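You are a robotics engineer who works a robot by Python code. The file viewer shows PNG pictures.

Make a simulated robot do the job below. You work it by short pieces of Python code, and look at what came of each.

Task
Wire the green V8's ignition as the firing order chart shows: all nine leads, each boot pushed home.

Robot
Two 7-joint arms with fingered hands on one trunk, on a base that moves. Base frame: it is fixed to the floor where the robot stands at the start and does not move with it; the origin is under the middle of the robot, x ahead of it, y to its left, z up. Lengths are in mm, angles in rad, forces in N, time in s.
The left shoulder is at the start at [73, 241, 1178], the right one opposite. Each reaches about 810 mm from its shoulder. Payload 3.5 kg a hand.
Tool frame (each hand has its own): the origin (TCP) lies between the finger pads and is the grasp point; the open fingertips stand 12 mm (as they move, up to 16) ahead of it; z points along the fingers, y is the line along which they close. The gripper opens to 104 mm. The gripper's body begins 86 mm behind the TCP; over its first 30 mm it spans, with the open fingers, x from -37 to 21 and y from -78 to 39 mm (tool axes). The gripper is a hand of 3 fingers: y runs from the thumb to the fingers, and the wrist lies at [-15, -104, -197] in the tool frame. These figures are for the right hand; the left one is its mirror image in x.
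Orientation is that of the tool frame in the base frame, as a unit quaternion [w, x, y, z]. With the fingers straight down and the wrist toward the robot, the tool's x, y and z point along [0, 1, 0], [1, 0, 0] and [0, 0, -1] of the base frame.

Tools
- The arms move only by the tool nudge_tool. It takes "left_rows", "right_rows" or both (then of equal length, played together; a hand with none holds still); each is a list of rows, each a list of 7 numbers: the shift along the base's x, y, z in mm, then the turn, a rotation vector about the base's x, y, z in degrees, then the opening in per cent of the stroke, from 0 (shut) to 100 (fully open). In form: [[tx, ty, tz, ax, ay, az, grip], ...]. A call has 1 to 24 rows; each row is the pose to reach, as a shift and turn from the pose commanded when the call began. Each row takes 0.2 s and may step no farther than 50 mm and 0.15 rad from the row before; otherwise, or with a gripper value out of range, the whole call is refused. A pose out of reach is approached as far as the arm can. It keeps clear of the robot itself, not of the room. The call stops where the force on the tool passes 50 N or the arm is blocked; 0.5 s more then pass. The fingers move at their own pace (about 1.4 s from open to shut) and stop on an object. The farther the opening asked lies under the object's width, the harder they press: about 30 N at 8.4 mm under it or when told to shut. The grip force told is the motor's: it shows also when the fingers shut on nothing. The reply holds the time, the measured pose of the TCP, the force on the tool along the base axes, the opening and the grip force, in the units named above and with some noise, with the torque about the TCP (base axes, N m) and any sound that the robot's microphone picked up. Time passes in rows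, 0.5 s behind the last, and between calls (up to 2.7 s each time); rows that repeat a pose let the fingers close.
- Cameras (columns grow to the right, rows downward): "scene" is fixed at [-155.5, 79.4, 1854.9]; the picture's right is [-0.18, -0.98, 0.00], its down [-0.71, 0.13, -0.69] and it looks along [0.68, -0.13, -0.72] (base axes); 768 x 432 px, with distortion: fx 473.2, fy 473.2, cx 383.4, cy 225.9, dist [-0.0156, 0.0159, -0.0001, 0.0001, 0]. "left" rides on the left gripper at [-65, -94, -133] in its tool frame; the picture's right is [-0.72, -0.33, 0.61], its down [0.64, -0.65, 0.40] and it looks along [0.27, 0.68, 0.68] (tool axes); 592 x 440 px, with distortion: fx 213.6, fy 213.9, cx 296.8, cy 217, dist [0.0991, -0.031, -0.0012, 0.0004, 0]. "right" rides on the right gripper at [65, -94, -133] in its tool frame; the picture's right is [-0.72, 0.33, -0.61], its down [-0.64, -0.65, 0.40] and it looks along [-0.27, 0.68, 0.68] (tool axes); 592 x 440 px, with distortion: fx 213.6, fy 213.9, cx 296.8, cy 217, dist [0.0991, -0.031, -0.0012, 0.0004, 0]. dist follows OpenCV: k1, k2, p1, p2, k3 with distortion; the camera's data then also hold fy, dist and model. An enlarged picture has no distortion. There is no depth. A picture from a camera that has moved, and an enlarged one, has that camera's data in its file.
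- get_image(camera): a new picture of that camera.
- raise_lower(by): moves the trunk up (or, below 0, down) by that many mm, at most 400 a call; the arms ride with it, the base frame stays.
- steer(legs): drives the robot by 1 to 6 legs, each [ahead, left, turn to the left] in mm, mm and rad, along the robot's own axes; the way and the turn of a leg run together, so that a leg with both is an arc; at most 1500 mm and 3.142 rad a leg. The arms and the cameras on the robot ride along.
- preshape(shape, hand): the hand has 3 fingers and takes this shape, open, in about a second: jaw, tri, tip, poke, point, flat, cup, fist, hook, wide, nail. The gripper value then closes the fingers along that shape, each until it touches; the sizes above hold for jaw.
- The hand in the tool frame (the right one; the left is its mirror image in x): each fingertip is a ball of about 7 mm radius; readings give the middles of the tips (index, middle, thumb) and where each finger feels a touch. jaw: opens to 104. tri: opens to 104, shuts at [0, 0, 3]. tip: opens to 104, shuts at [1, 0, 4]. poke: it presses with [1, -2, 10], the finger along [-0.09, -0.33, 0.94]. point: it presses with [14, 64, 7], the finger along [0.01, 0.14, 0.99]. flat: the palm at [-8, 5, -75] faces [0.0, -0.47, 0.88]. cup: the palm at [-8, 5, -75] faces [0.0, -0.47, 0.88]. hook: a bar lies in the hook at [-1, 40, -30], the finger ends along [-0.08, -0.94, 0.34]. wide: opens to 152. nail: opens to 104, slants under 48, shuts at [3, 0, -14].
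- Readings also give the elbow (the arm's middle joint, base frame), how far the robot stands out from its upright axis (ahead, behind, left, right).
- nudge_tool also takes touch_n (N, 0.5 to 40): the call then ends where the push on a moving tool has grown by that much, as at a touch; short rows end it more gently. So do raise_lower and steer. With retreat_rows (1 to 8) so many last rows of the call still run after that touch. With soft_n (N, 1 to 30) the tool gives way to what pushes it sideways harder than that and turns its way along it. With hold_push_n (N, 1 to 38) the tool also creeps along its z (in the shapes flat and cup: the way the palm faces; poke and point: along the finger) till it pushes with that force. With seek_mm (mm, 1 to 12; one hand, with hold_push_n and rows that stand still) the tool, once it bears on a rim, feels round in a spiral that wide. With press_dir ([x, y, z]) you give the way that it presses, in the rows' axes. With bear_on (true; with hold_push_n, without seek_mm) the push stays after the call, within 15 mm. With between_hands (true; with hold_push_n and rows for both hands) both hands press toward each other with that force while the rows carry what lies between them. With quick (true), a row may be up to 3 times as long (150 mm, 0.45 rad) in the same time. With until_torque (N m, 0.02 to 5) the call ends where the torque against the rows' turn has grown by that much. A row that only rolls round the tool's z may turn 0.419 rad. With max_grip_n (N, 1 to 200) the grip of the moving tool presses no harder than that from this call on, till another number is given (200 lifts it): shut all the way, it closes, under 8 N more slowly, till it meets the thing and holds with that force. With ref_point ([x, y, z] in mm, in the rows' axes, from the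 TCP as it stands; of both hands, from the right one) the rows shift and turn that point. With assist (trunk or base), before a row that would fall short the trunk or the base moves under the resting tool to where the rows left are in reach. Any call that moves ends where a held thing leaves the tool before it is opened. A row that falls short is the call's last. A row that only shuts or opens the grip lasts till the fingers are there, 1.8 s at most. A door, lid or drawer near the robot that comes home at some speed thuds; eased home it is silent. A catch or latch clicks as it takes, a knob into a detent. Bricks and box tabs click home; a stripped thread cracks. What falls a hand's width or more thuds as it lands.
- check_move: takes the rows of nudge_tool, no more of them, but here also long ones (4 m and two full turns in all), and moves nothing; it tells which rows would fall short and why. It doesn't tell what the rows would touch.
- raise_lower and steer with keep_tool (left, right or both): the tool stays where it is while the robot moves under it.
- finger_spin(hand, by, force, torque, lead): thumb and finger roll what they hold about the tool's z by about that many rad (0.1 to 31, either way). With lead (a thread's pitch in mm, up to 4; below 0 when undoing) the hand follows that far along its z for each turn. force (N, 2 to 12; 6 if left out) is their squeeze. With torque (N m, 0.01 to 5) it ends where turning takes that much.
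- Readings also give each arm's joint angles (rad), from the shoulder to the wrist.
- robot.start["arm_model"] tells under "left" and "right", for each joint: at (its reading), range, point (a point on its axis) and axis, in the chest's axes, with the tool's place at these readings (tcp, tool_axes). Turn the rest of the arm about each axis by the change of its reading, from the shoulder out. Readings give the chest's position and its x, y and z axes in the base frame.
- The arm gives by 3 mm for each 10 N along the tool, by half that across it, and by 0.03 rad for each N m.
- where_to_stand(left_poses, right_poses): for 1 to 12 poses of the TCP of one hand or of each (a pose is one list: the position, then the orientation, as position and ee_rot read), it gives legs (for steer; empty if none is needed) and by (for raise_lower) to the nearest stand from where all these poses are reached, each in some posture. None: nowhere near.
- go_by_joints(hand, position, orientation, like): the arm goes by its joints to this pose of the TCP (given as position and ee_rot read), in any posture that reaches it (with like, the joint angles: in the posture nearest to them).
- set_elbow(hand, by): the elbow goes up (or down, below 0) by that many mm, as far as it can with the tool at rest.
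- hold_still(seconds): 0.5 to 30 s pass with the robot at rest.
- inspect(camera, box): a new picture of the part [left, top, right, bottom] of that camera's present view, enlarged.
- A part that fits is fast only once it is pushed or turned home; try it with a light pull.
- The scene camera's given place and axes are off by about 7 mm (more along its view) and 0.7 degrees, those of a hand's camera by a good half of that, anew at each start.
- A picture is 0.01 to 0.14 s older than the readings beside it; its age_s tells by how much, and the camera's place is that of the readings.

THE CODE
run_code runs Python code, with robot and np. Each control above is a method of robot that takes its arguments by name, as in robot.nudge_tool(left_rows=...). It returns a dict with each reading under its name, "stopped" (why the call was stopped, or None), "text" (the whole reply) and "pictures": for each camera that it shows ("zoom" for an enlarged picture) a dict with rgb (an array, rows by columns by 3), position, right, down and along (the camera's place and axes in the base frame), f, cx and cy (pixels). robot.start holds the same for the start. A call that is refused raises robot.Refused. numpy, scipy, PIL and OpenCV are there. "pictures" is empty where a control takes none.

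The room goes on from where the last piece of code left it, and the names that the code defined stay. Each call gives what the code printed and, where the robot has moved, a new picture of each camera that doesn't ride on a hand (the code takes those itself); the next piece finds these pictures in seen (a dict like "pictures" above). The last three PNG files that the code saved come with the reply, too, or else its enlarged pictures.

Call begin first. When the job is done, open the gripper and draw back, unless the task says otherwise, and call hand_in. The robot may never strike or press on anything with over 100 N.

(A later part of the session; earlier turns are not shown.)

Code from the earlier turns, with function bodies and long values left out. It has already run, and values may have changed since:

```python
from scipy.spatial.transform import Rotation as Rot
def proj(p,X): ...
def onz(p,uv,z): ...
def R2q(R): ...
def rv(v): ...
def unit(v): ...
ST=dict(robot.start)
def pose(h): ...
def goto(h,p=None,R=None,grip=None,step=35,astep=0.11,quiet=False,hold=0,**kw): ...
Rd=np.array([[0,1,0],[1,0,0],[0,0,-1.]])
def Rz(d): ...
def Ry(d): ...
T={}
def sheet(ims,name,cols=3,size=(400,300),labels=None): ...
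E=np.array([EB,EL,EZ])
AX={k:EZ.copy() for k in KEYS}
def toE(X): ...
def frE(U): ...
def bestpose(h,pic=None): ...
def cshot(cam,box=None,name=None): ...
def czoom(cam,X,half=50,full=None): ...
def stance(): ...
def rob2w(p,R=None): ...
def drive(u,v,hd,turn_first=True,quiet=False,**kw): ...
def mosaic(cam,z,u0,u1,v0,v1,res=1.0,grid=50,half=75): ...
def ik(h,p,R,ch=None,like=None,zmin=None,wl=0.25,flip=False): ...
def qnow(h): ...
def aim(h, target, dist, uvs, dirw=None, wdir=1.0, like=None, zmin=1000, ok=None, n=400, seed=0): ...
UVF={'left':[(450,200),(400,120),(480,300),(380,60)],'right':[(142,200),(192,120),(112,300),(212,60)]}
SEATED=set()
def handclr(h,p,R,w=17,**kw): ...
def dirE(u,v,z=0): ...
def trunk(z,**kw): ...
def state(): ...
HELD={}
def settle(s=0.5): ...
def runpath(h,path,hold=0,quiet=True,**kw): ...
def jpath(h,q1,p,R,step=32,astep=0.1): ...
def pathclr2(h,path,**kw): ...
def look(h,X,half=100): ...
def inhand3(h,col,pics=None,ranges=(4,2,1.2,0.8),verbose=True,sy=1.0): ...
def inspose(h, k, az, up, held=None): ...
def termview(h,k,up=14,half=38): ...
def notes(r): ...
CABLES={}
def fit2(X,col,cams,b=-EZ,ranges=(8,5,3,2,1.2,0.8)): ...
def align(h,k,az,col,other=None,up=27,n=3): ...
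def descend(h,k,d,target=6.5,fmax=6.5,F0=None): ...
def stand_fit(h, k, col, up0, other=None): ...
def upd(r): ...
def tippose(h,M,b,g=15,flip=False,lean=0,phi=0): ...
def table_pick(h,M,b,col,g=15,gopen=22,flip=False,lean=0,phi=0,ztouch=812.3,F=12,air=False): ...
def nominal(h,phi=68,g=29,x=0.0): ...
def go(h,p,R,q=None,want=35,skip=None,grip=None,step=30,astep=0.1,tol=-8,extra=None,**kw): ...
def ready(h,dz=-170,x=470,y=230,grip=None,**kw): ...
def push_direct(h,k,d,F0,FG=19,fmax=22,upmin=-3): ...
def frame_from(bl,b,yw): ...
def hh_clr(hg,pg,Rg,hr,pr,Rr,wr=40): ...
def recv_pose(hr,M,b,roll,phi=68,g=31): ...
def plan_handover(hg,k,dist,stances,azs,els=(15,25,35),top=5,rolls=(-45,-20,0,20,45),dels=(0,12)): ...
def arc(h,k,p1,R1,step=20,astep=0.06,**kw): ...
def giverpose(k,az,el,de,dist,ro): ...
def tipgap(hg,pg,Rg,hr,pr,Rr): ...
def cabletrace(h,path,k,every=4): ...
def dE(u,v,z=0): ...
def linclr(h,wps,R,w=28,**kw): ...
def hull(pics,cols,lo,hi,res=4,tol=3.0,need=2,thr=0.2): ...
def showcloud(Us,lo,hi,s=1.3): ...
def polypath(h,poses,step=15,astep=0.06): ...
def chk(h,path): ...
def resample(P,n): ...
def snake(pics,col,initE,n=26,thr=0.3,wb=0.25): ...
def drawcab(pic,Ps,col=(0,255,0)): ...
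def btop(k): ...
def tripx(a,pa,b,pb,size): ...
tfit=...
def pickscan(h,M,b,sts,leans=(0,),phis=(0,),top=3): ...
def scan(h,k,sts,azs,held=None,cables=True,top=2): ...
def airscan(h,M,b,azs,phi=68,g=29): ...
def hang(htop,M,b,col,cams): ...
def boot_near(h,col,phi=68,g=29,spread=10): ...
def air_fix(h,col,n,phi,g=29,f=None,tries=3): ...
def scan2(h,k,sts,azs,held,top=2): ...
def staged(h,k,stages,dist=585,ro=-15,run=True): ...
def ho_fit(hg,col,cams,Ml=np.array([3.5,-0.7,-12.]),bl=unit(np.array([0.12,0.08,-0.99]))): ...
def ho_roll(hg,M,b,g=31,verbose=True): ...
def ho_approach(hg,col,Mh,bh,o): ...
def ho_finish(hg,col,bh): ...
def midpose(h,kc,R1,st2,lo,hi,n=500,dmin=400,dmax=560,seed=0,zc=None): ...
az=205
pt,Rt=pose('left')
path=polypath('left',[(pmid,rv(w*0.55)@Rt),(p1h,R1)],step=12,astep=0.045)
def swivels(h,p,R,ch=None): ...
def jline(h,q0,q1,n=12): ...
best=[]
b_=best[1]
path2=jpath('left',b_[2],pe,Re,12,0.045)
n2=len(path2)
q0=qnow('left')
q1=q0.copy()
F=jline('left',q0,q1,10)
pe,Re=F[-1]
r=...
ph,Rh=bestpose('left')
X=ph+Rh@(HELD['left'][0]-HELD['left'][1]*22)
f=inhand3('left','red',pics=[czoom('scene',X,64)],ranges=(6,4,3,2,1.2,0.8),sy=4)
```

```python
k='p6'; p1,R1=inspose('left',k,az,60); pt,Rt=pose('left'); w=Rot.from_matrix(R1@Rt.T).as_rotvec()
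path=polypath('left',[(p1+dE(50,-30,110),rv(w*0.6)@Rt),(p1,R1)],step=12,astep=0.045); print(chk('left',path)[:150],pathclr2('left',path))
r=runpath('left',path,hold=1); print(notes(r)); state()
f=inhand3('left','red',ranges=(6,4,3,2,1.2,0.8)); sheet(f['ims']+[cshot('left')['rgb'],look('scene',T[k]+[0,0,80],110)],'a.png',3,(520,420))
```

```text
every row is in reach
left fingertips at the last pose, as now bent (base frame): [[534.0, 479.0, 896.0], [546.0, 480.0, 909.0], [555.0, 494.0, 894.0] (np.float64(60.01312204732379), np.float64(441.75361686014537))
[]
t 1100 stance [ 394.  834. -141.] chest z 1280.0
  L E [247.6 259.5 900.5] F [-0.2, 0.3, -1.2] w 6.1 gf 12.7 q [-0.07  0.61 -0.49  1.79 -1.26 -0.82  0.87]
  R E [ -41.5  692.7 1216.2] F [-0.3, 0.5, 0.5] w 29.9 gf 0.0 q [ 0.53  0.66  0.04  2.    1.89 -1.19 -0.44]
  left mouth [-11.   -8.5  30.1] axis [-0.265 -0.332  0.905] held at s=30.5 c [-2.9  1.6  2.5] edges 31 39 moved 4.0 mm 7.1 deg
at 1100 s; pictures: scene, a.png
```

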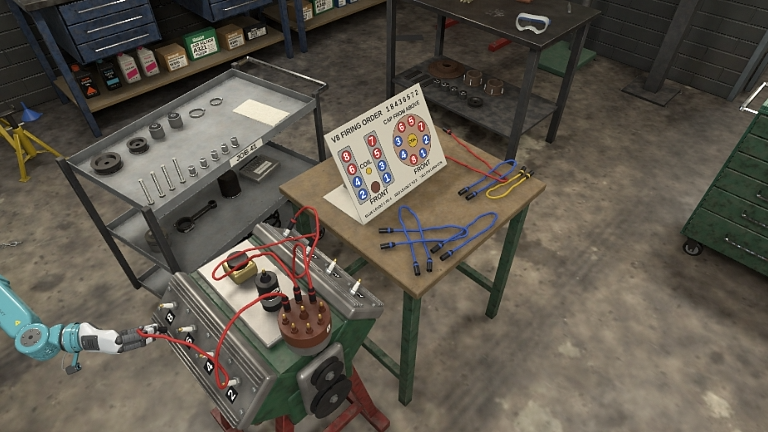

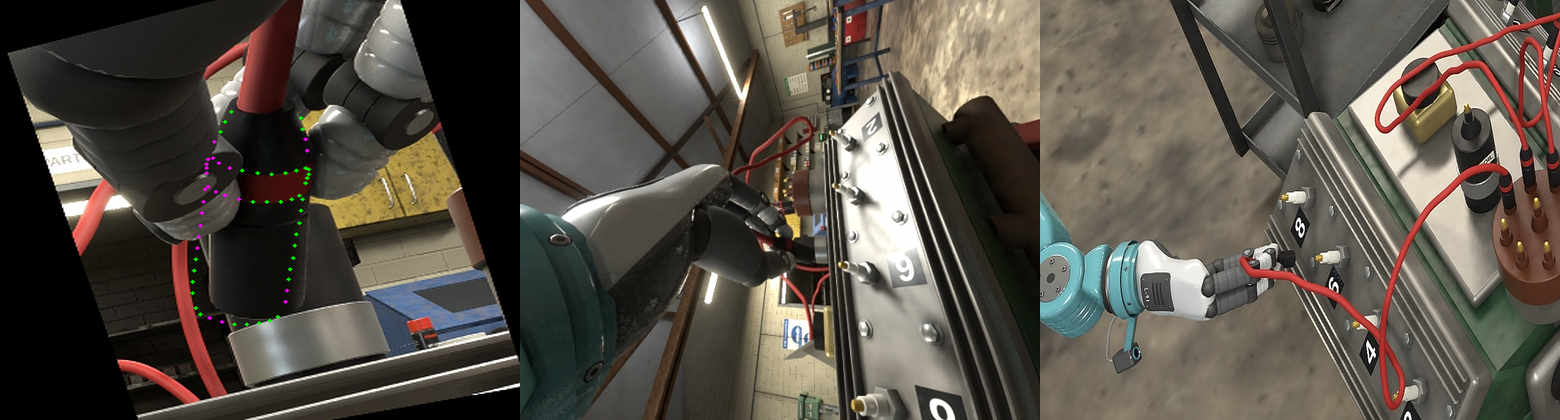

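```python
HELD['left']=(np.array([-12.8,-4.9,30.2]),unit(np.array([-0.318,-0.221,0.922])))
p,R=inspose('left',k,az,34); r=goto('left',p,R,step=10,astep=0.04,quiet=True,hold=1); print(notes(r))
f,d,ok=align('left',k,az,'red','scene'); print(ok); state()
sheet(f['ims']+[np.array(termview('left',k))],'a.png',3,(500,500))
```

```text
[]
  register ['p6'] [-0.05 -0.03 -0.2 ]
  register ['p4', 'p6', 'p8'] [-0.05 -0.04 -0.29]
  left mouth [-11.6  -3.7  31.4] axis [-0.29  -0.206  0.935] held at s=30.9 c [-2.6  2.7  2.5] edges 61 63 moved 2.1 mm 2.0 deg
  lateral [ 0.4 -1.4  1.3] up 34.5 tilt 2.0
  register ['p6'] [-0.29 -0.03  0.87]
  register ['p4', 'p6', 'p8'] [-0.07 -0.07 -0.32]
  left mouth [-11.6  -3.7  31.3] axis [-0.288 -0.204  0.936] held at s=30.2 c [-2.9  2.4  3.1] edges 61 65 moved 0.1 mm 0.2 deg
  lateral [-0.2  0.2 -0.3] up 27.5 tilt 0.2
True
t 1102 stance [ 394.  834. -141.] chest z 1280.1
  L E [248.4 238.7 875.4] F [0.2, -0.1, -0.8] w 6.2 gf 12.3 q [-0.02  0.6  -0.48  1.68 -1.27 -0.76  0.97]
  R E [ -41.4  692.8 1216.2] F [0.2, 0.7, -0.4] w 29.9 gf 0.1 q [ 0.53  0.66  0.04  2.    1.89 -1.19 -0.44]
at 1102 s; pictures: scene, a.png
```

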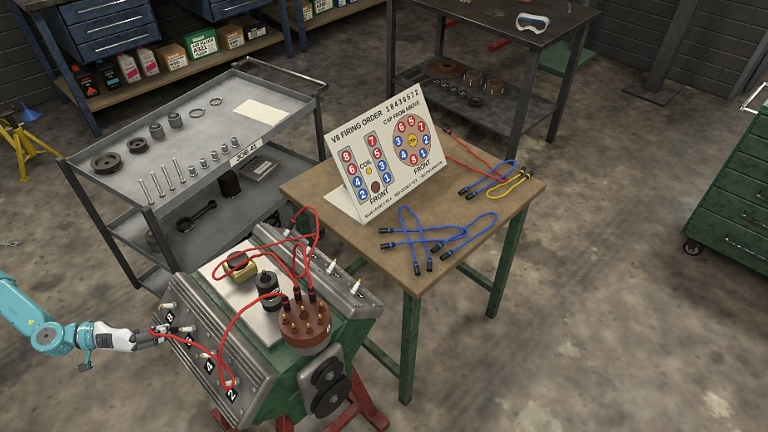

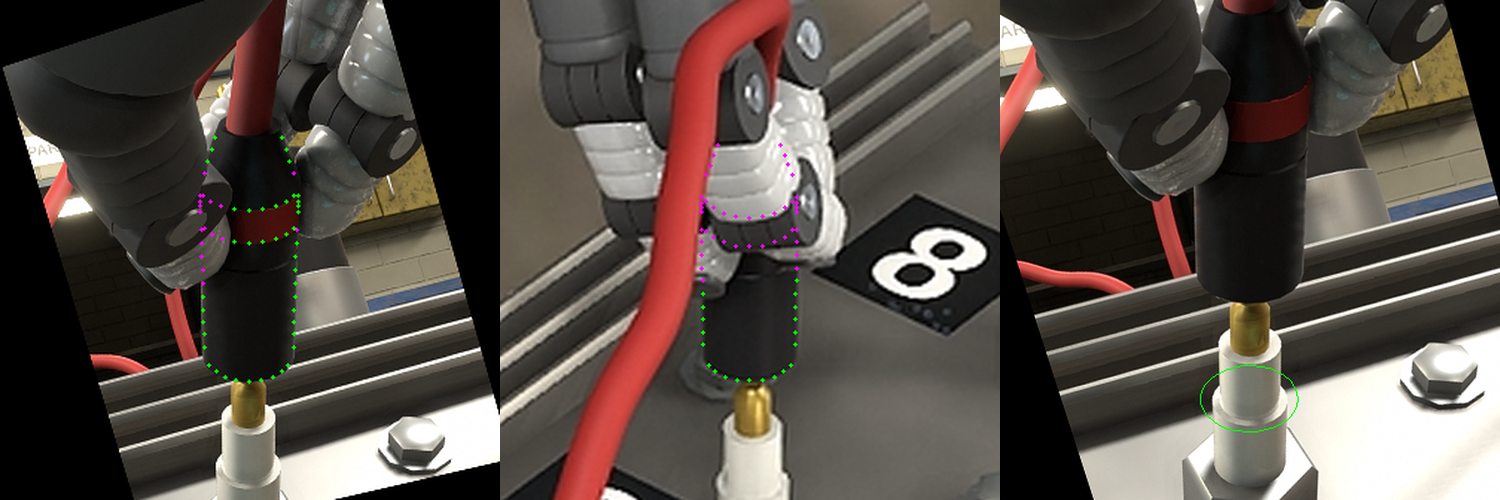

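```python
def insert(h,k,d):
    up,F0=descend(h,k,d); ims=[np.array(termview(h,k))]; snap=False
    if up<9.5: snap=push_direct(h,k,d,F0)
    print('snap',snap); ims+=[np.array(termview(h,k)),look('scene',T[k],50)]; state(); sheet(ims,'a.png',3,(450,450)); return snap,up,F0
snap,up,F0=insert('left',k,d)
```

```text
up 15.7 lat [ 0.2 -0.3  0.4] Fax -0.2 Flat [0.1 0.1 0. ] w 6.2  []
  up 11.6 lat [ 0.1  0.1 -0. ] Fax 0.9 Flat [-0.1  0.  -0.1] w 6.2  []
  up 9.7 lat [-0.1  0.  -0.1] Fax 4.8 Flat [ 0.2 -0.2  0.2] w 6.2  []
  up 6.4 lat [ 0.4 -0.4  0.6] Fax 5.7 Flat [-0.  -0.2  0.2] w 6.2  []
  grip 6.0 18.9 [[-6.6, 10.0, 3.9], [4.3, 7.5, 2.6], [-0.3, -5.3, 2.2]]
  up 4.3 lat [-0.4 -1.1  0.7] Fax 13.0 Flat [0.9 0.4 0.2] w 6.0  []
  HEARD snap
  up 0.1 lat [-0.8  0.1 -0.5] Fax 11.9 Flat [ 0.5 -0.3  0.5] w 6.1  [('heard', 'snap')]
  up -0.9 lat [-0.7 -0.  -0.4] Fax 13.0 Flat [1.5 0.5 0.4] w 6.1  []
   [[-6.5, 10.4, 3.3], [5.7, 6.6, 0.9], [1.8, -4.9, 3.0]] 18.9
snap True
t 1113 stance [ 394.  834. -141.] chest z 1279.5
  L E [249.2 220.2 855.3] F [-2.1, -0.6, 2.3] w 5.7 gf 18.9 q [ 0.02  0.59 -0.49  1.54 -1.36 -0.72  1.09]
  R E [ -41.3  692.3 1216.8] F [-0.4, 0.0, 0.3] w 29.9 gf 0.1 q [ 0.53  0.66  0.04  2.    1.89 -1.19 -0.44]
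at 1113 s; pictures: scene, a.png
```

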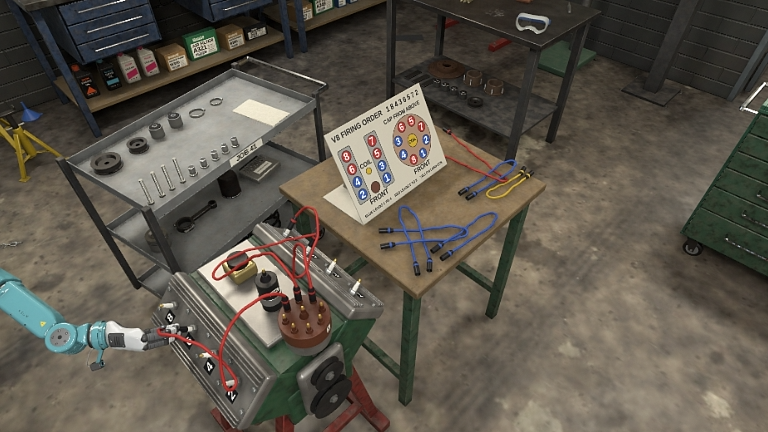

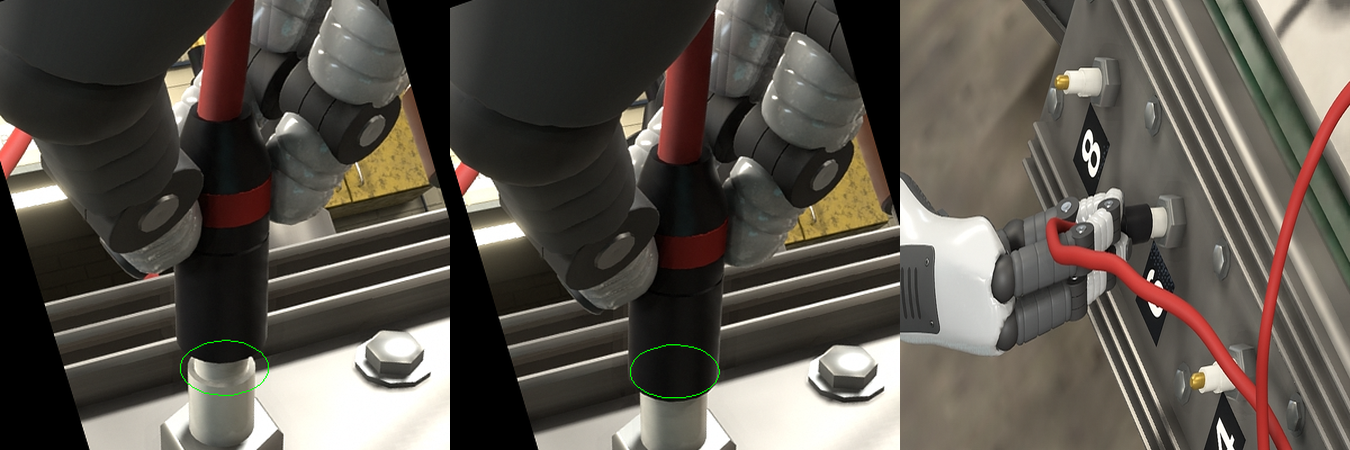

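```python
def letgo(h,k,col,other='scene',steps=((16,14),(14,26),(70,25)),gopen=25):
    r=goto(h,grip=gopen,quiet=True); SEATED.add(k); f=stand_fit(h,k,col,0.8,other)
    pt,Rt=pose(h); a=AX[k]; nl=unit(Rt[:,2]-a*(Rt[:,2]@a)); W=[]; w=pt
    for s1,s2 in steps: w=w+a*s1-nl*s2; W.append(w)
    c=linclr(h,W,Rt,gopen+1,skip=k,cables=False); print('  way out',c)
    if min(min(x) for x in c)<2: print('  NOT LEAVING'); return f
    for w_ in W: r=goto(h,w_,Rt,step=12,quiet=True); print(' ',notes(r),ST[h+'_contact_force'],end=' ')
    print(); return f
f=letgo('left',k,'red'); settle(2)
sheet(f['ims']+[cshot('left')['rgb'],look('scene',frE([150,150,900]),110)],'a.png',4,(400,380))
```

```text
standing: up -0.5 tilt [ 1.1 -1.3  1.7] edges 70 76
  way out [[41.0, 107.0], [57.0, 128.0], [79.0, 157.0]]
  [] [1.3, -3.1, -0.7]   [] [0.3, 0.4, -0.1]   [] [0.0, -0.3, 0.1]
at 1120 s; pictures: scene, a.png
```

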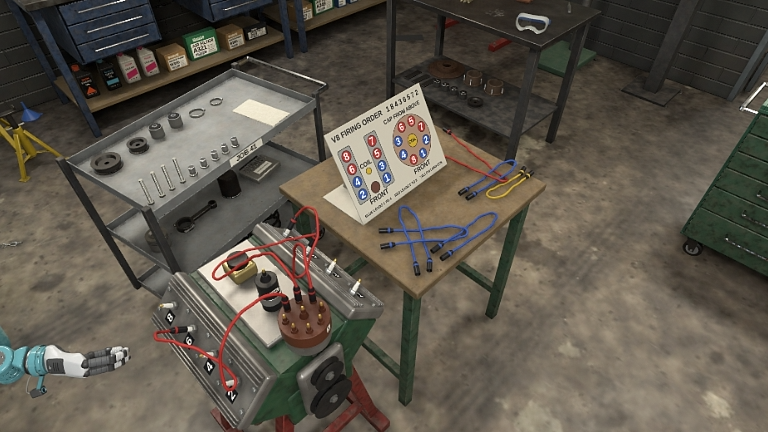

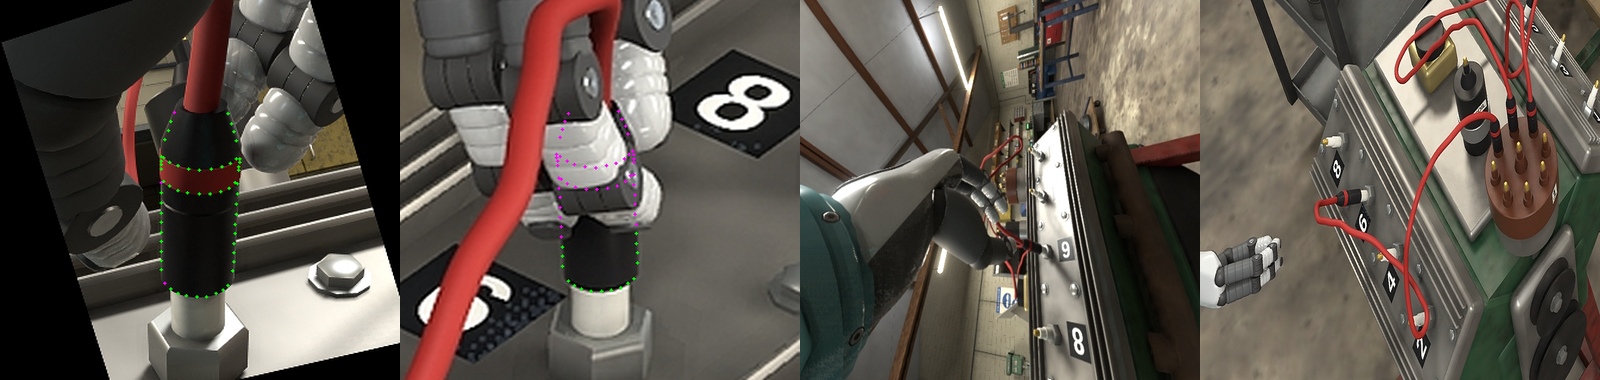

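```python
pt,Rt=pose('left'); r=goto('left',pt+dE(20,40,170),Rt,step=25,quiet=True)
pics=[czoom('scene',frE([150,130,930]),120),czoom('right',frE([130,170,930]),100),cshot('left')]
CABLES['6']=snake(pics,'red',[btop('c6'),[45,45,1045],[60,120,1030],[50,200,960],[15,220,920],[60,200,920],[150,230,920],[240,265,905],btop('p6')],n=28)
sheet([drawcab(p_,[CABLES['6'],CABLES['5']]) for p_ in pics],'a.png',3,(520,400))
sts=[(u,520,hd,1400) for u in (-250,-150,-50,50) for hd in (-105,-85,-65)]
scan('left','coil',sts,range(150,250,15),nominal('left',72),top=1)
scan('left','cc',sts,range(180,330,10),nominal('left',72),top=1)
```

```text
cable length 573 [[40, 16, 997], [43, 59, 1036], [44, 117, 1034], [39, 171, 996], [26, 200, 945], [45, 201, 907], [105, 218, 939], [174, 256, 938], [228, 259, 906], [245, 228, 866]]
150 [-8 34] [34 91] x [-0.5 -0.8  0.3] 3 [(0.45, (-50, 520, -105, 1400), [1.5, -1.5, -1.9])]
165 [-3 30] [34 87] x [-0.2 -0.9  0.3] 6 [(0.45, (-50, 520, -105, 1400), [1.4, -1.3, -1.7])]
180 [ 3 26] [34 82] x [-0.  -1.   0.3] 7 [(0.45, (-150, 520, -105, 1400), [1.3, -1.4, -1.6])]
195 [ 0 22] [34 75] x [ 0.2 -0.9  0.3] 8 [(0.45, (-250, 520, -105, 1400), [1.3, -1.4, -1.7])]
210 [-10  19] [34 70] x [ 0.5 -0.8  0.3] 9 [(0.45, (-250, 520, -105, 1400), [1.2, -1.2, -1.3])]
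225 [-7 16] [34 68] x [ 0.7 -0.7  0.3] 10 [(0.45, (-250, 520, -105, 1400), [1.0, -1.1, -1.0])]
240 [-7 12] [34 68] x [ 0.8 -0.5  0.3] 11 [(0.45, (-250, 520, -105, 1400), [0.7, -1.0, -0.5])]
180 [-5 40] [-5 51] x [-0.  -1.   0.3] 8 [(0.45, (-250, 520, -105, 1400), [1.3, -1.3, -1.5])]
190 [-5 40] [-5 54] x [ 0.2 -0.9  0.3] 8 [(0.45, (-250, 520, -105, 1400), [1.2, -1.2, -1.3])]
200 [ 0 41] [ 0 57] x [ 0.3 -0.9  0.3] 8 [(0.45, (-250, 520, -105, 1400), [1.1, -1.1, -1.1])]
210 [ 5 42] [ 5 59] x [ 0.5 -0.8  0.3] 10 [(0.45, (-250, 520, -105, 1400), [0.9, -1.0, -0.8])]
220 [ 9 42] [ 9 58] x [ 0.6 -0.7  0.3] 10 [(0.45, (-250, 520, -105, 1400), [0.7, -1.0, -0.5])]
230 [12 43] [12 55] x [ 0.7 -0.6  0.3] 9 [(0.45, (-250, 520, -105, 1400), [0.5, -1.0, -0.2])]
240 [10 47] [10 53] x [ 0.8 -0.5  0.3] 9 [(0.45, (-250, 520, -105, 1400), [0.4, -1.1, 0.0])]
250 [ 8 50] [ 8 50] x [ 0.9 -0.3  0.3] 8 [(0.45, (-250, 520, -105, 1400), [0.2, -1.2, 0.3])]
260 [ 5 48] [ 5 48] x [ 0.9 -0.2  0.3] 8 [(0.45, (-250, 520, -105, 1400), [0.1, -1.3, 0.5])]
270 [ 0 46] [ 0 46] x [ 1.  -0.   0.3] 8 [(0.44, (-250, 520, -105, 1400), [0.1, -1.4, 0.7])]
280 [-5 44] [-5 44] x [0.9 0.2 0.3] 6 [(0.44, (-250, 520, -85, 1400), [0.2, -1.4, 0.9])]
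290 [-10  42] [-10  42] x [0.9 0.3 0.3] 5 [(0.41, (-250, 520, -85, 1400), [0.2, -1.5, 1.1])]
300 [-4 40] [-4 40] x [0.8 0.5 0.3] 5 [(0.39, (-250, 520, -85, 1400), [0.2, -1.6, 1.2])]
310 [-2 37] [-2 37] x [0.7 0.6 0.3] 4 [(0.37, (-250, 520, -85, 1400), [0.6, -1.5, 1.5])]
320 [-8 35] [-8 35] x [0.6 0.7 0.3] 2 [(0.35, (-250, 520, -85, 1400), [0.8, -1.5, 1.7])]
at 1122 s; pictures: scene, a.png
```

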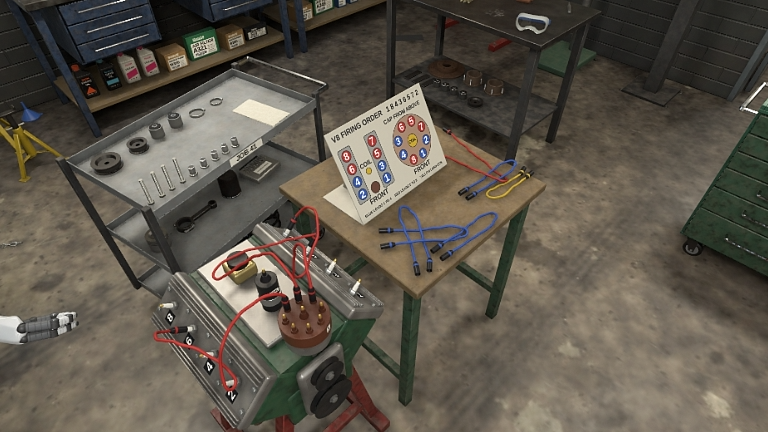

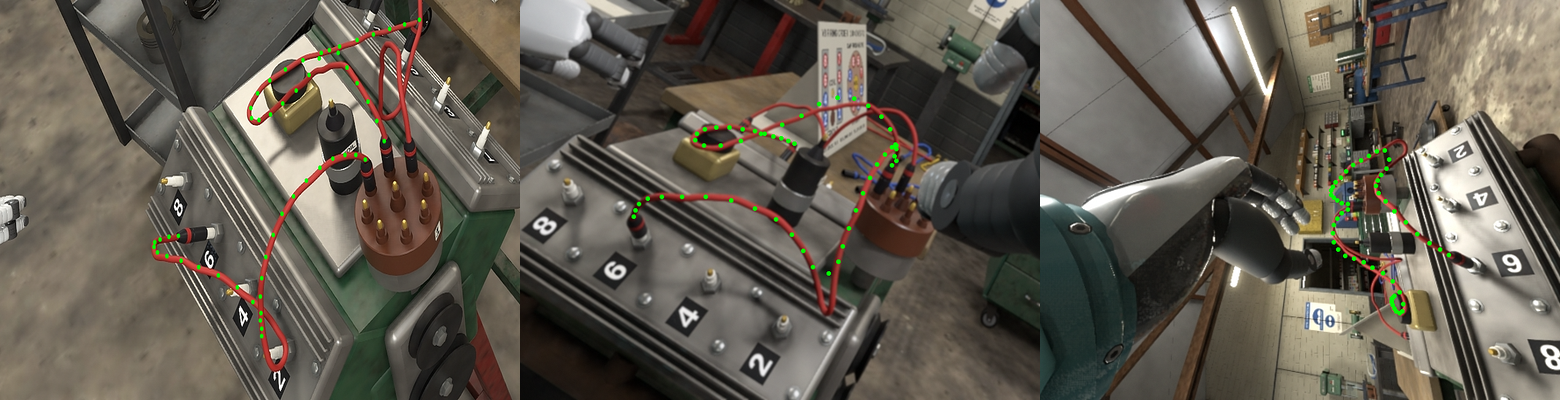

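```python
r=trunk(1400); r=ready('left',dz=-130,x=450,y=230,grip=46); r=ready('right',dz=-130,x=450,y=230,grip=22)
r=drive(-560,720,-70,turn_first=False); r=drive(-560,-500,-20,turn_first=False); r=drive(-385,-850,0,turn_first=False); state()
s=aim('right',frE([60,-880,807]),380,UVF['right'],dirw=dirE(0.1,0,-1),like=qnow('right'),ok=lambda p,R:min(handclr('right',p,R,40))>60); print(toE(s[1]),s[3]['q'])
r=go('right',s[1],s[2],q=s[3]['q']); mosaic('right',807,-90,220,-1030,-650,res=0.5).save('a.png')
```

```text
stance [-566.876  725.345  -70.184] stop None t 1138.0 []
stance [-547.506 -497.886  -19.649] stop None t 1146.5 []
stance [-382.067 -847.558    0.634] stop None t 1150.4 []
t 1150 stance [-382. -848.    1.] chest z 1399.1
  L E [  67.9 -606.4 1270. ] F [0.2, -0.3, 0.2] w 46.9 gf 0.1 q [ 0.6   0.43  0.04  2.25  0.79 -1.82  0.08]
  R E [   70.8 -1067.9  1269.2] F [0.2, -0.1, -0.4] w 21.7 gf 0.1 q [ 0.7   0.9  -0.32  2.26  1.   -1.42  0.42]
[ 118.371 -924.941 1063.589] [ 0.767  0.404 -0.981  1.783  0.33  -1.378  0.65 ]
at 1153 s; pictures: scene, a.png
```

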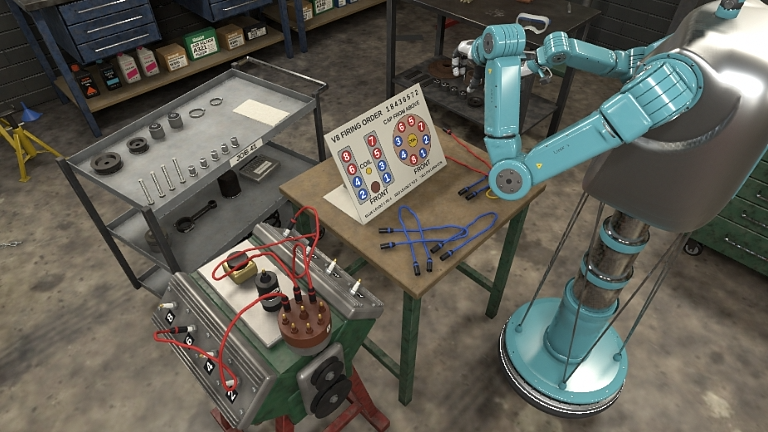

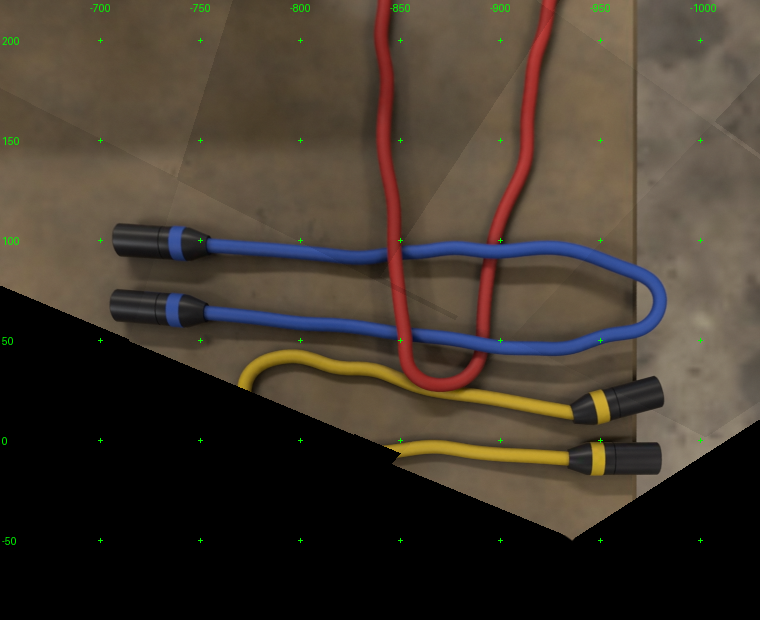

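```python
fa=tfit('right',(25,-981),(0.27,-1),'yellow'); fb=tfit('right',(-9,-980),(0,-1),'yellow')
u0,v0,hd0=stance(); o=pickscan('right',fa['M'],fa['b'],[(u0,v0,hd0,z) for z in (1200,1250,1300,1350,1400)],top=3)
sheet(fa['ims']+fb['ims'],'a.png',2,(400,400))
```

```text
boot E [  24.6 -978.9  807.7] [ 0.259 -0.966 -0.012] edges 63 63
boot E [  -9.  -978.6  807.7] [ 0.007 -1.    -0.013] edges 63 63
right (0.44, True, 0, 0, (np.float64(-382.0667806597986), np.float64(-847.5576277878134), np.float64(0.6336543652998862), 1350), 231, 155, [0.4, 0.5, -1.1, 1.6, 0.0, -0.9, 1.0], [1.0, 0.3, 0.0])
right (0.44, True, 0, 0, (np.float64(-382.0667806597986), np.float64(-847.5576277878134), np.float64(0.6336543652998862), 1400), 231, 155, [0.4, 0.4, -1.2, 1.4, -0.0, -0.7, 1.0], [1.0, 0.3, 0.0])
right (0.43, True, 0, 0, (np.float64(-382.0667806597986), np.float64(-847.5576277878134), np.float64(0.6336543652998862), 1300), 231, 155, [0.5, 0.6, -1.2, 1.8, 0.1, -1.0, 1.0], [1.0, 0.3, 0.0])
at 1153 s; pictures: a.png
```

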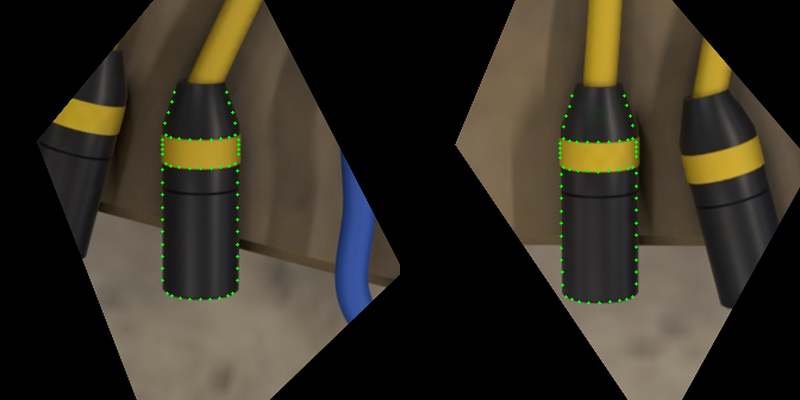

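```python
r=trunk(1350); M,b=fa['M'],fa['b']; p,R=tippose('right',M,b,15,True)
r=go('right',p+[0,0,65],R,grip=20); fa=tfit('right',toE(M),E@b,'yellow'); ims=list(fa['ims'])
if fa['n']>45 and np.linalg.norm(fa['M']-M)<4:
    ok=table_pick('right',fa['M']+R[:,1]*1.0,fa['b'],'yellow',g=15,gopen=20,flip=True,air=True,ztouch=811.6); print(ok)
ims+=[look('right',pose('right')[0],60),look('scene',frE([20,-900,810]),60)]
sheet(ims,'a.png',3,(500,420))
```

```text
boot E [  24.8 -978.2  807.7] [ 0.265 -0.964 -0.013] edges 63 63
  down at z 812.6 lat [0.5 1. ] no touch None
  w 12.5 11.7 [[-0.4, 7.3, 3.3], None, [-0.4, -7.7, 3.1]]
  lifted w 12.5 12.1 [[0.4, 6.8, 2.8], None, [0.6, -8.1, 2.7]] []
True
at 1163 s; pictures: scene, a.png
```

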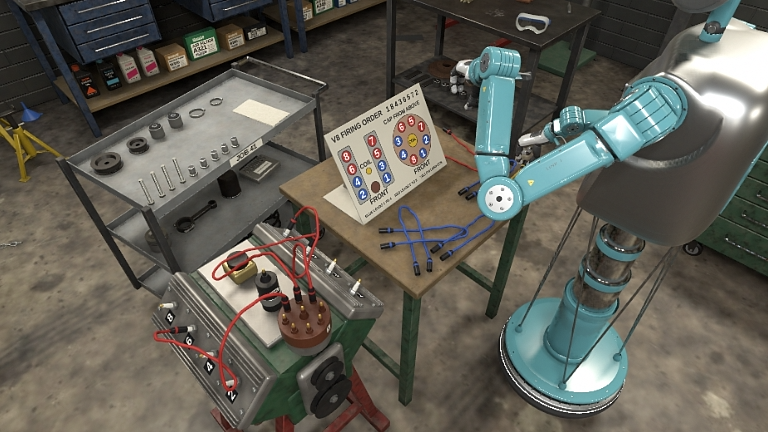

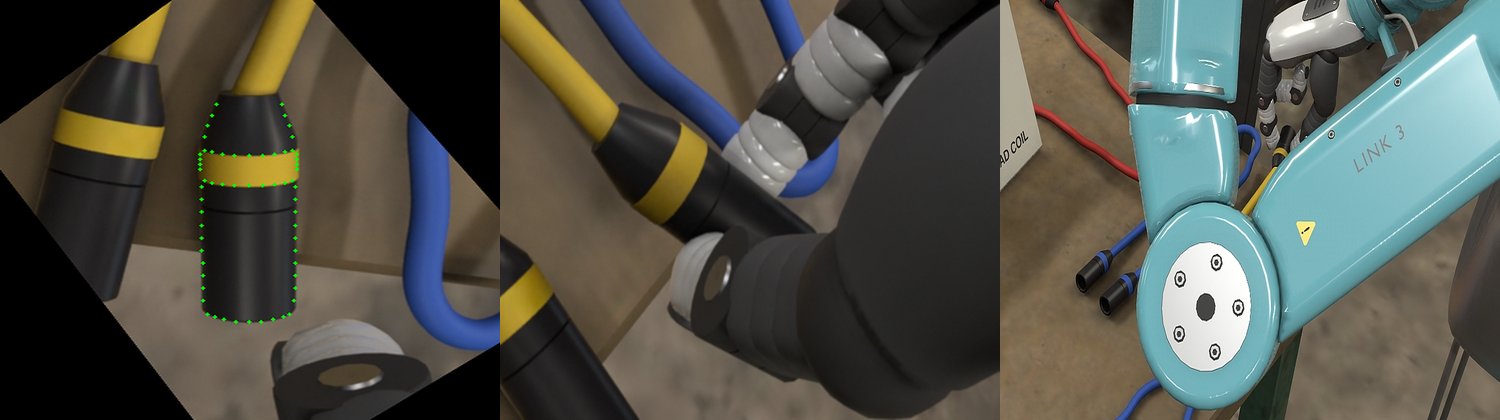

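```python
pt,Rt=pose('right')
r=runpath('right',polypath('right',[(frE([-15,-955,855]),Rt),(frE([-20,-920,930]),Rt)],step=9),hold=1); ims=[cshot('right')['rgb']]; print(ST['right_grip_width'])
r=runpath('right',polypath('right',[(frE([-10,-880,1060]),Rt)],step=13),hold=1); ims+=[cshot('right')['rgb'],cshot('left')['rgb']]; print(ST['right_grip_width'],ST['right_touch'])
sheet(ims,'a.png',3,(530,400))
```

```text
12.5
12.5 [[1.3, 7.3, 2.9], None, [-0.7, -7.6, 2.5]]
at 1170 s; pictures: scene, a.png
```

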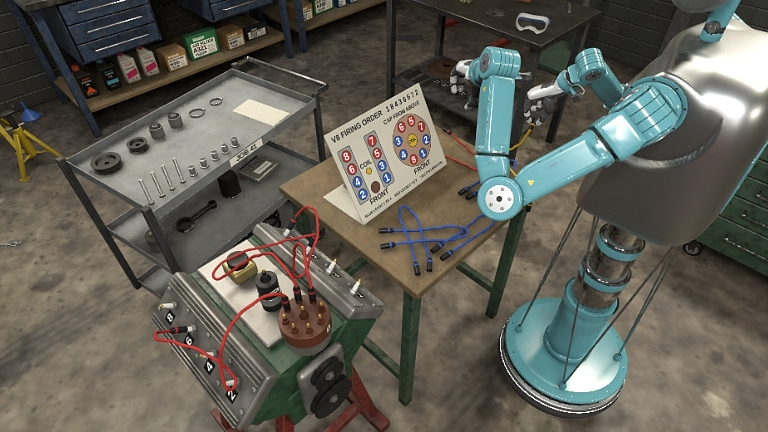

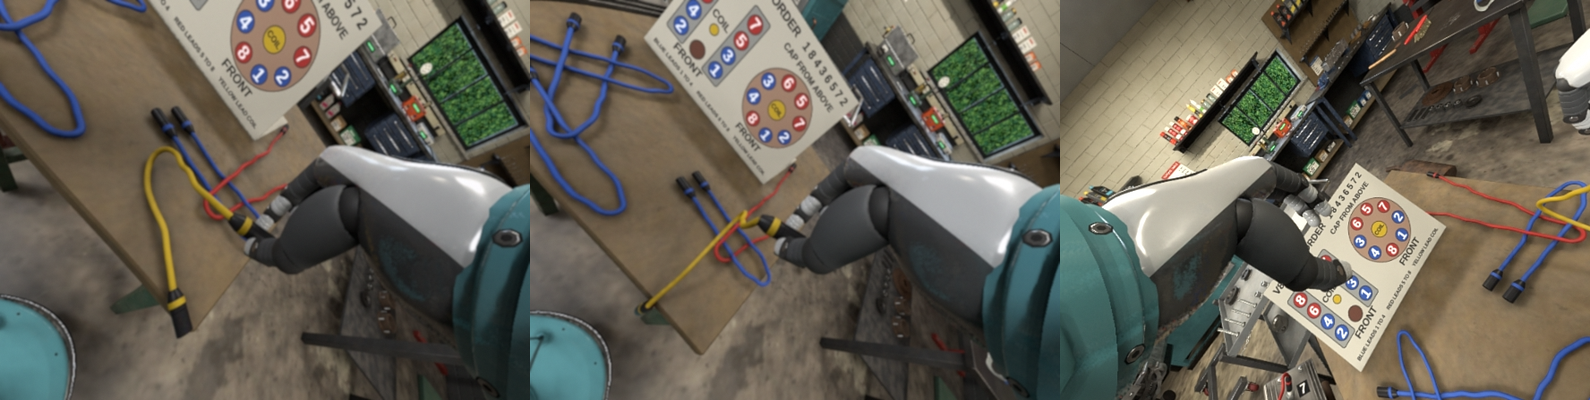

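```python
r=trunk(1465); r=ready('left',dz=-130,x=440,y=260,grip=46)
p,R=rob2w([410,-40,1480],Rz(45)@Ry(-15)@Rd); path=polypath('right',[(p,R)],step=15); print(chk('right',path)[:80]); r=runpath('right',path,hold=1); print(ST['right_grip_width'],ST['right_touch'])
r=drive(-640,-230,0,turn_first=False); settle(2); state()
pt,Rt=pose('right'); X=pt-[0,0,380]
za=czoom('left',X,90); zb=czoom('scene',X,90); zc_=czoom('right',X,70)
sheet([za['rgb'],zb['rgb'],zc_['rgb']],'a.png',3,(520,390))
```

```text
* right_touch [[1.2, 6.5, 2.5], None, [-0.4, -7.8, 3.6]]
every row is in reach
right fingertips at the last pose, as now bent (base frame
12.2 [[0.8, 7.3, 3.0], None, [1.7, -8.0, 3.3]]
stance [-636.086 -212.786   -0.627] stop None t 1184.2 [('right_touch', [[0.6, 7.2, 2.5], None, [1.1, -8.4, 3.2]])]
t 1186 stance [-636. -213.   -1.] chest z 1465.2
  L E [-190.5   40.7 1335.6] F [-1.2, -0.9, -0.6] w 46.9 gf 0.1 q [ 0.59  0.97 -0.2   2.25  1.08 -1.38  0.35]
  R E [-224.5 -256.5 1479.7] F [0.2, -0.2, -1.3] w 12.2 gf 11.5 q [ 1.39  0.4  -0.64  2.05  1.18 -1.7   0.56]
at 1188 s; pictures: scene, a.png
```

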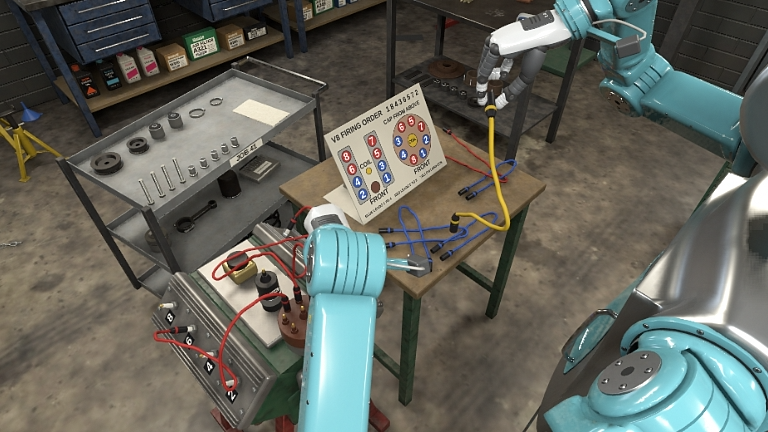

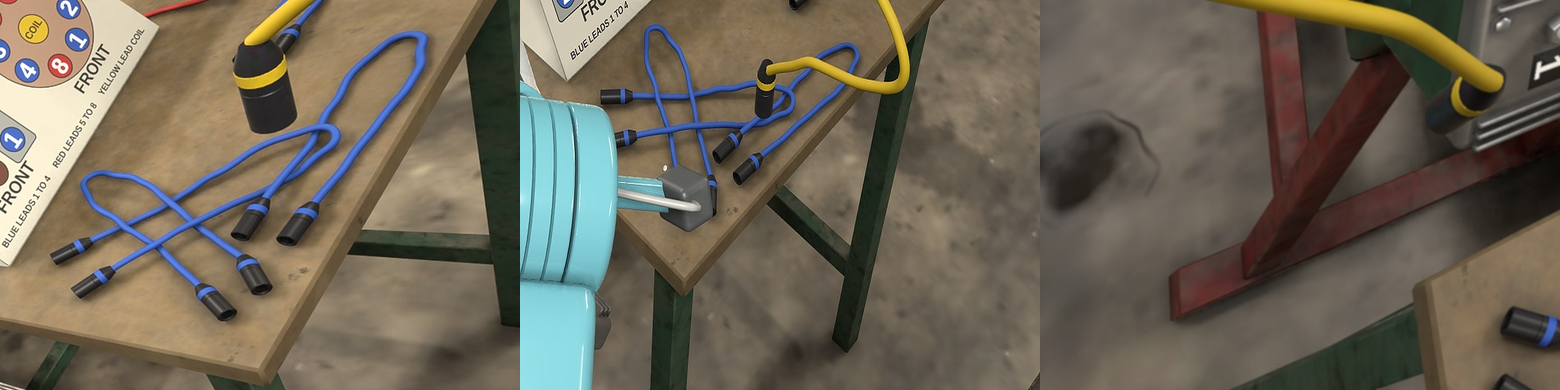

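```python
Xb=frE(tripx(zb,(244,86),zc_,(432,97),(520,390))); print(toE(Xb),tripx(za,(260,78),zc_,(432,97),(520,390)))
f=fit2(Xb,'yellow',('left','scene','right')); M,b=f['M'],f['b']
pics=[czoom('scene',M+[0,0,170],90),czoom('right',M+[0,0,200],170),cshot('left')]
top=toE(pt+Rt[:,2]*32); kk=toE(onz(pics[0],proj(pics[0],onz(seen['scene'],(505,228),1280))[0],1280))
CABLES['hang']=snake(pics,'yellow',[top,kk,toE(M)+[0,0,70],toE(M)+[0,0,45]],n=19)
sheet(f['ims']+[drawcab(p_,[CABLES['hang']]) for p_ in pics],'a.png',3,(420,330))
```

```text
[-194.235 -253.957 1191.436] [-182.899 -251.741 1186.847]
boot at E [-198.2 -258.2 1172.3] axis E [-0.006 -0.003 -1.   ] edges 134 167
  cable length 377 [[-219, -251, 1449], [-259, -222, 1425], [-286, -234, 1342], [-318, -206, 1310], [-284, -214, 1281], [-229, -243, 1252], [-198, -258, 1217]]
at 1189 s; pictures: a.png
```

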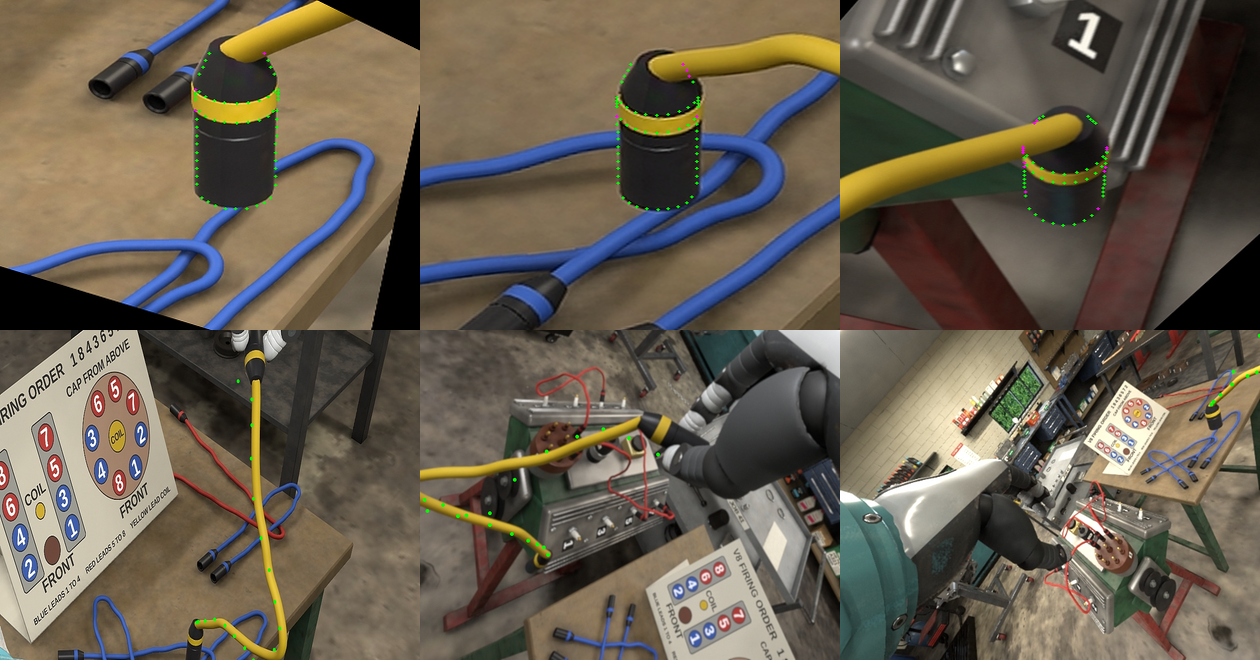

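```python
CABLES.pop('hang')
for ya in (-30,-50,-70):
    for y_ in (-40,-100):
        p,R=rob2w([420,y_,1480],Rz(ya)@Ry(-15)@Rd); s=ik('right',p,R,like=qnow('right'),wl=0.05); print(ya,y_,s and (round(float(s['score']),2),s['q'].round(1)))
p,R=rob2w([420,-70,1480],Rz(-55)@Ry(-15)@Rd); path=polypath('right',[(p,R)],step=15,astep=0.06); t=chk('right',path); print(t[:200],pathclr2('right',path))
if t.startswith('every'): r=runpath('right',path,hold=1); settle(2)
pt,Rt=pose('right'); X=pt-[0,0,290]; state()
za=czoom('left',X,120); zb=czoom('scene',X,90); zc_=cshot('right')
sheet([za['rgb'],zb['rgb'],zc_['rgb']],'a.png',3,(520,390))
```

```text
-30 -40 (0.2, array([ 2.5,  0.1, -1.9,  1.8,  1.6, -1.6,  2. ]))
-30 -100 (0.22, array([ 2.5,  0.3, -1.9,  2. ,  1.6, -1.6,  2. ]))
-50 -40 (0.07, array([ 2.6, -0.1, -2.1,  1.6,  1.9, -1.7,  2.1]))
-50 -100 (0.13, array([ 2.6,  0.1, -2.1,  1.7,  1.8, -1.7,  2.1]))
-70 -40 (-0.11, array([ 2.5, -0.3, -2.2,  1.3,  2.1, -1.9,  2.2]))
-70 -100 (-0.0, array([ 2.7, -0.2, -2.3,  1.5,  2.1, -1.7,  2.2]))
every row is in reach
right fingertips at the last pose, as now bent (base frame): [[478.0, -229.0, 1480.0], [448.0, -227.0, 1536.0], [456.0, -220.0, 1476.0]] (np.float64(539.7776165143895), np.float64(195.71886935445343))
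t 1198 stance [-636. -213.   -1.] chest z 1466.5
  L E [-190.3   40.8 1335.6] F [-1.1, -0.8, 0.4] w 46.9 gf 0.2 q [ 0.58  0.97 -0.2   2.25  1.08 -1.37  0.35]
  R E [-217.6 -287.2 1479.6] F [-0.8, 0.1, -0.5] w 12.1 gf 12.0 q [ 2.35  0.04 -1.83  1.59  1.67 -2.02  2.25]
at 1198 s; pictures: scene, a.png
```

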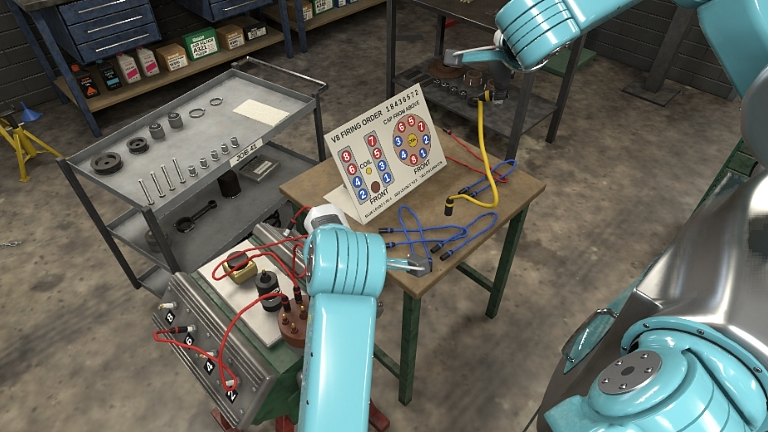

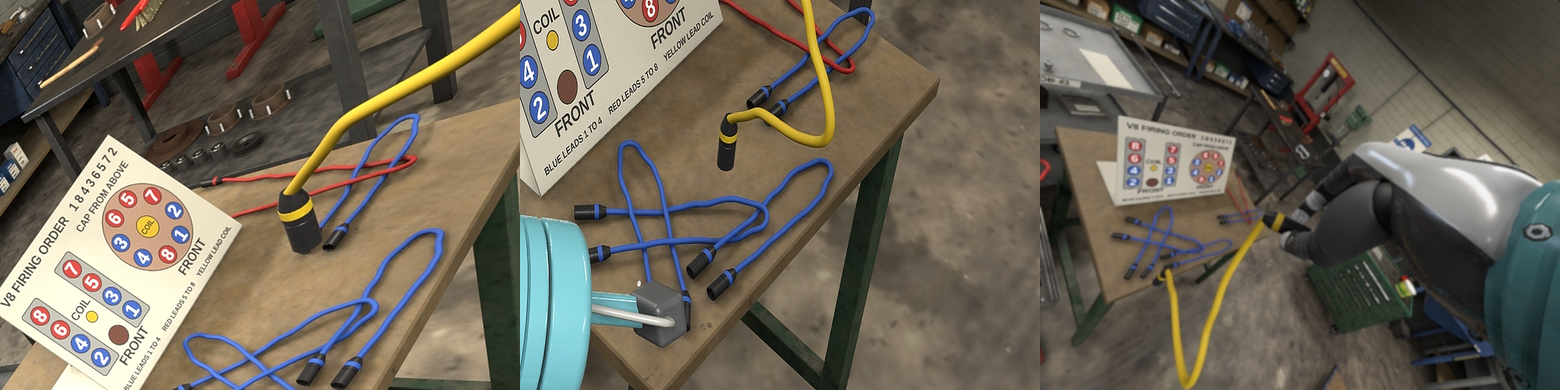

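```python
p,R=rob2w([410,-40,1480],Rz(45)@Ry(-15)@Rd); r=runpath('right',polypath('right',[(p,R)],step=15,astep=0.08),hold=1)
r=drive(-636,-300,125,turn_first=False); settle(2)
pt,Rt=pose('right'); X=pt-[0,0,290]; state()
za=czoom('left',X,140); zc_=czoom('right',X,200)
sheet([za['rgb'],zc_['rgb']],'a.png',2,(600,450))
```

```text
stance [-635.285 -298.823  125.309] stop None t 1209.2 [('right_touch', [[1.8, 7.8, 2.6], None, [-0.1, -7.5, 2.8]])]
t 1211 stance [-635. -299.  125.] chest z 1466.4
  L E [-1098.    -88.   1336.5] F [0.8, -0.5, 0.6] w 46.9 gf 0.0 q [ 0.58  0.97 -0.2   2.25  1.08 -1.37  0.35]
  R E [-835.9   56.5 1479.5] F [0.1, -0.4, 0.5] w 12.1 gf 11.9 q [ 2.18  0.74 -1.63  2.07  1.57 -0.92  0.73]
at 1212 s; pictures: scene, a.png
```

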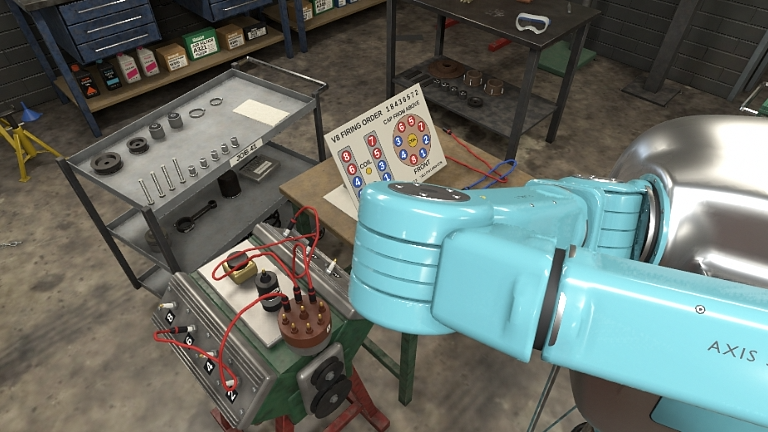

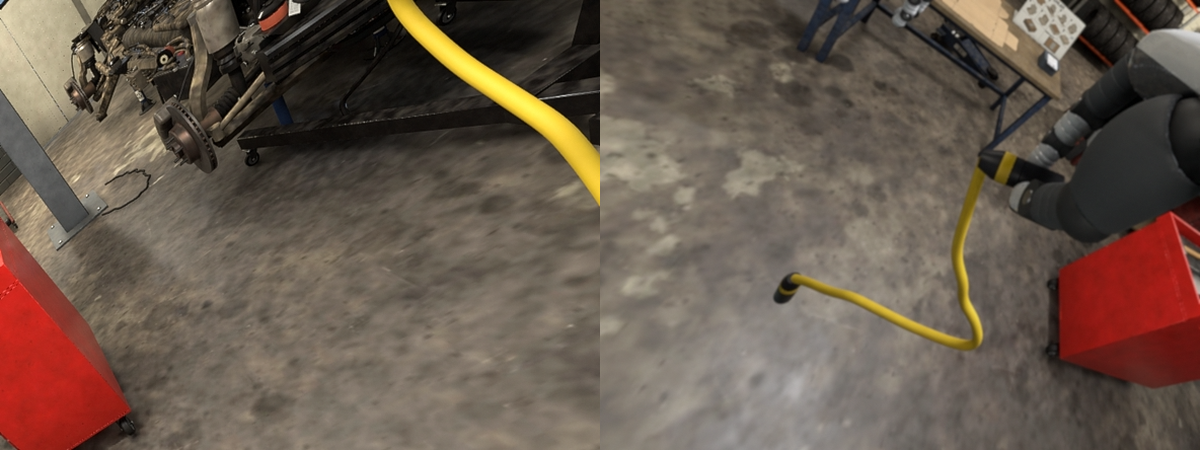

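```python
za=cshot('left'); zc_=cshot('right')
sheet([za['rgb'],zc_['rgb']],'a.png',2,(592,440))
```

```text
at 1215 s; pictures: a.png
```

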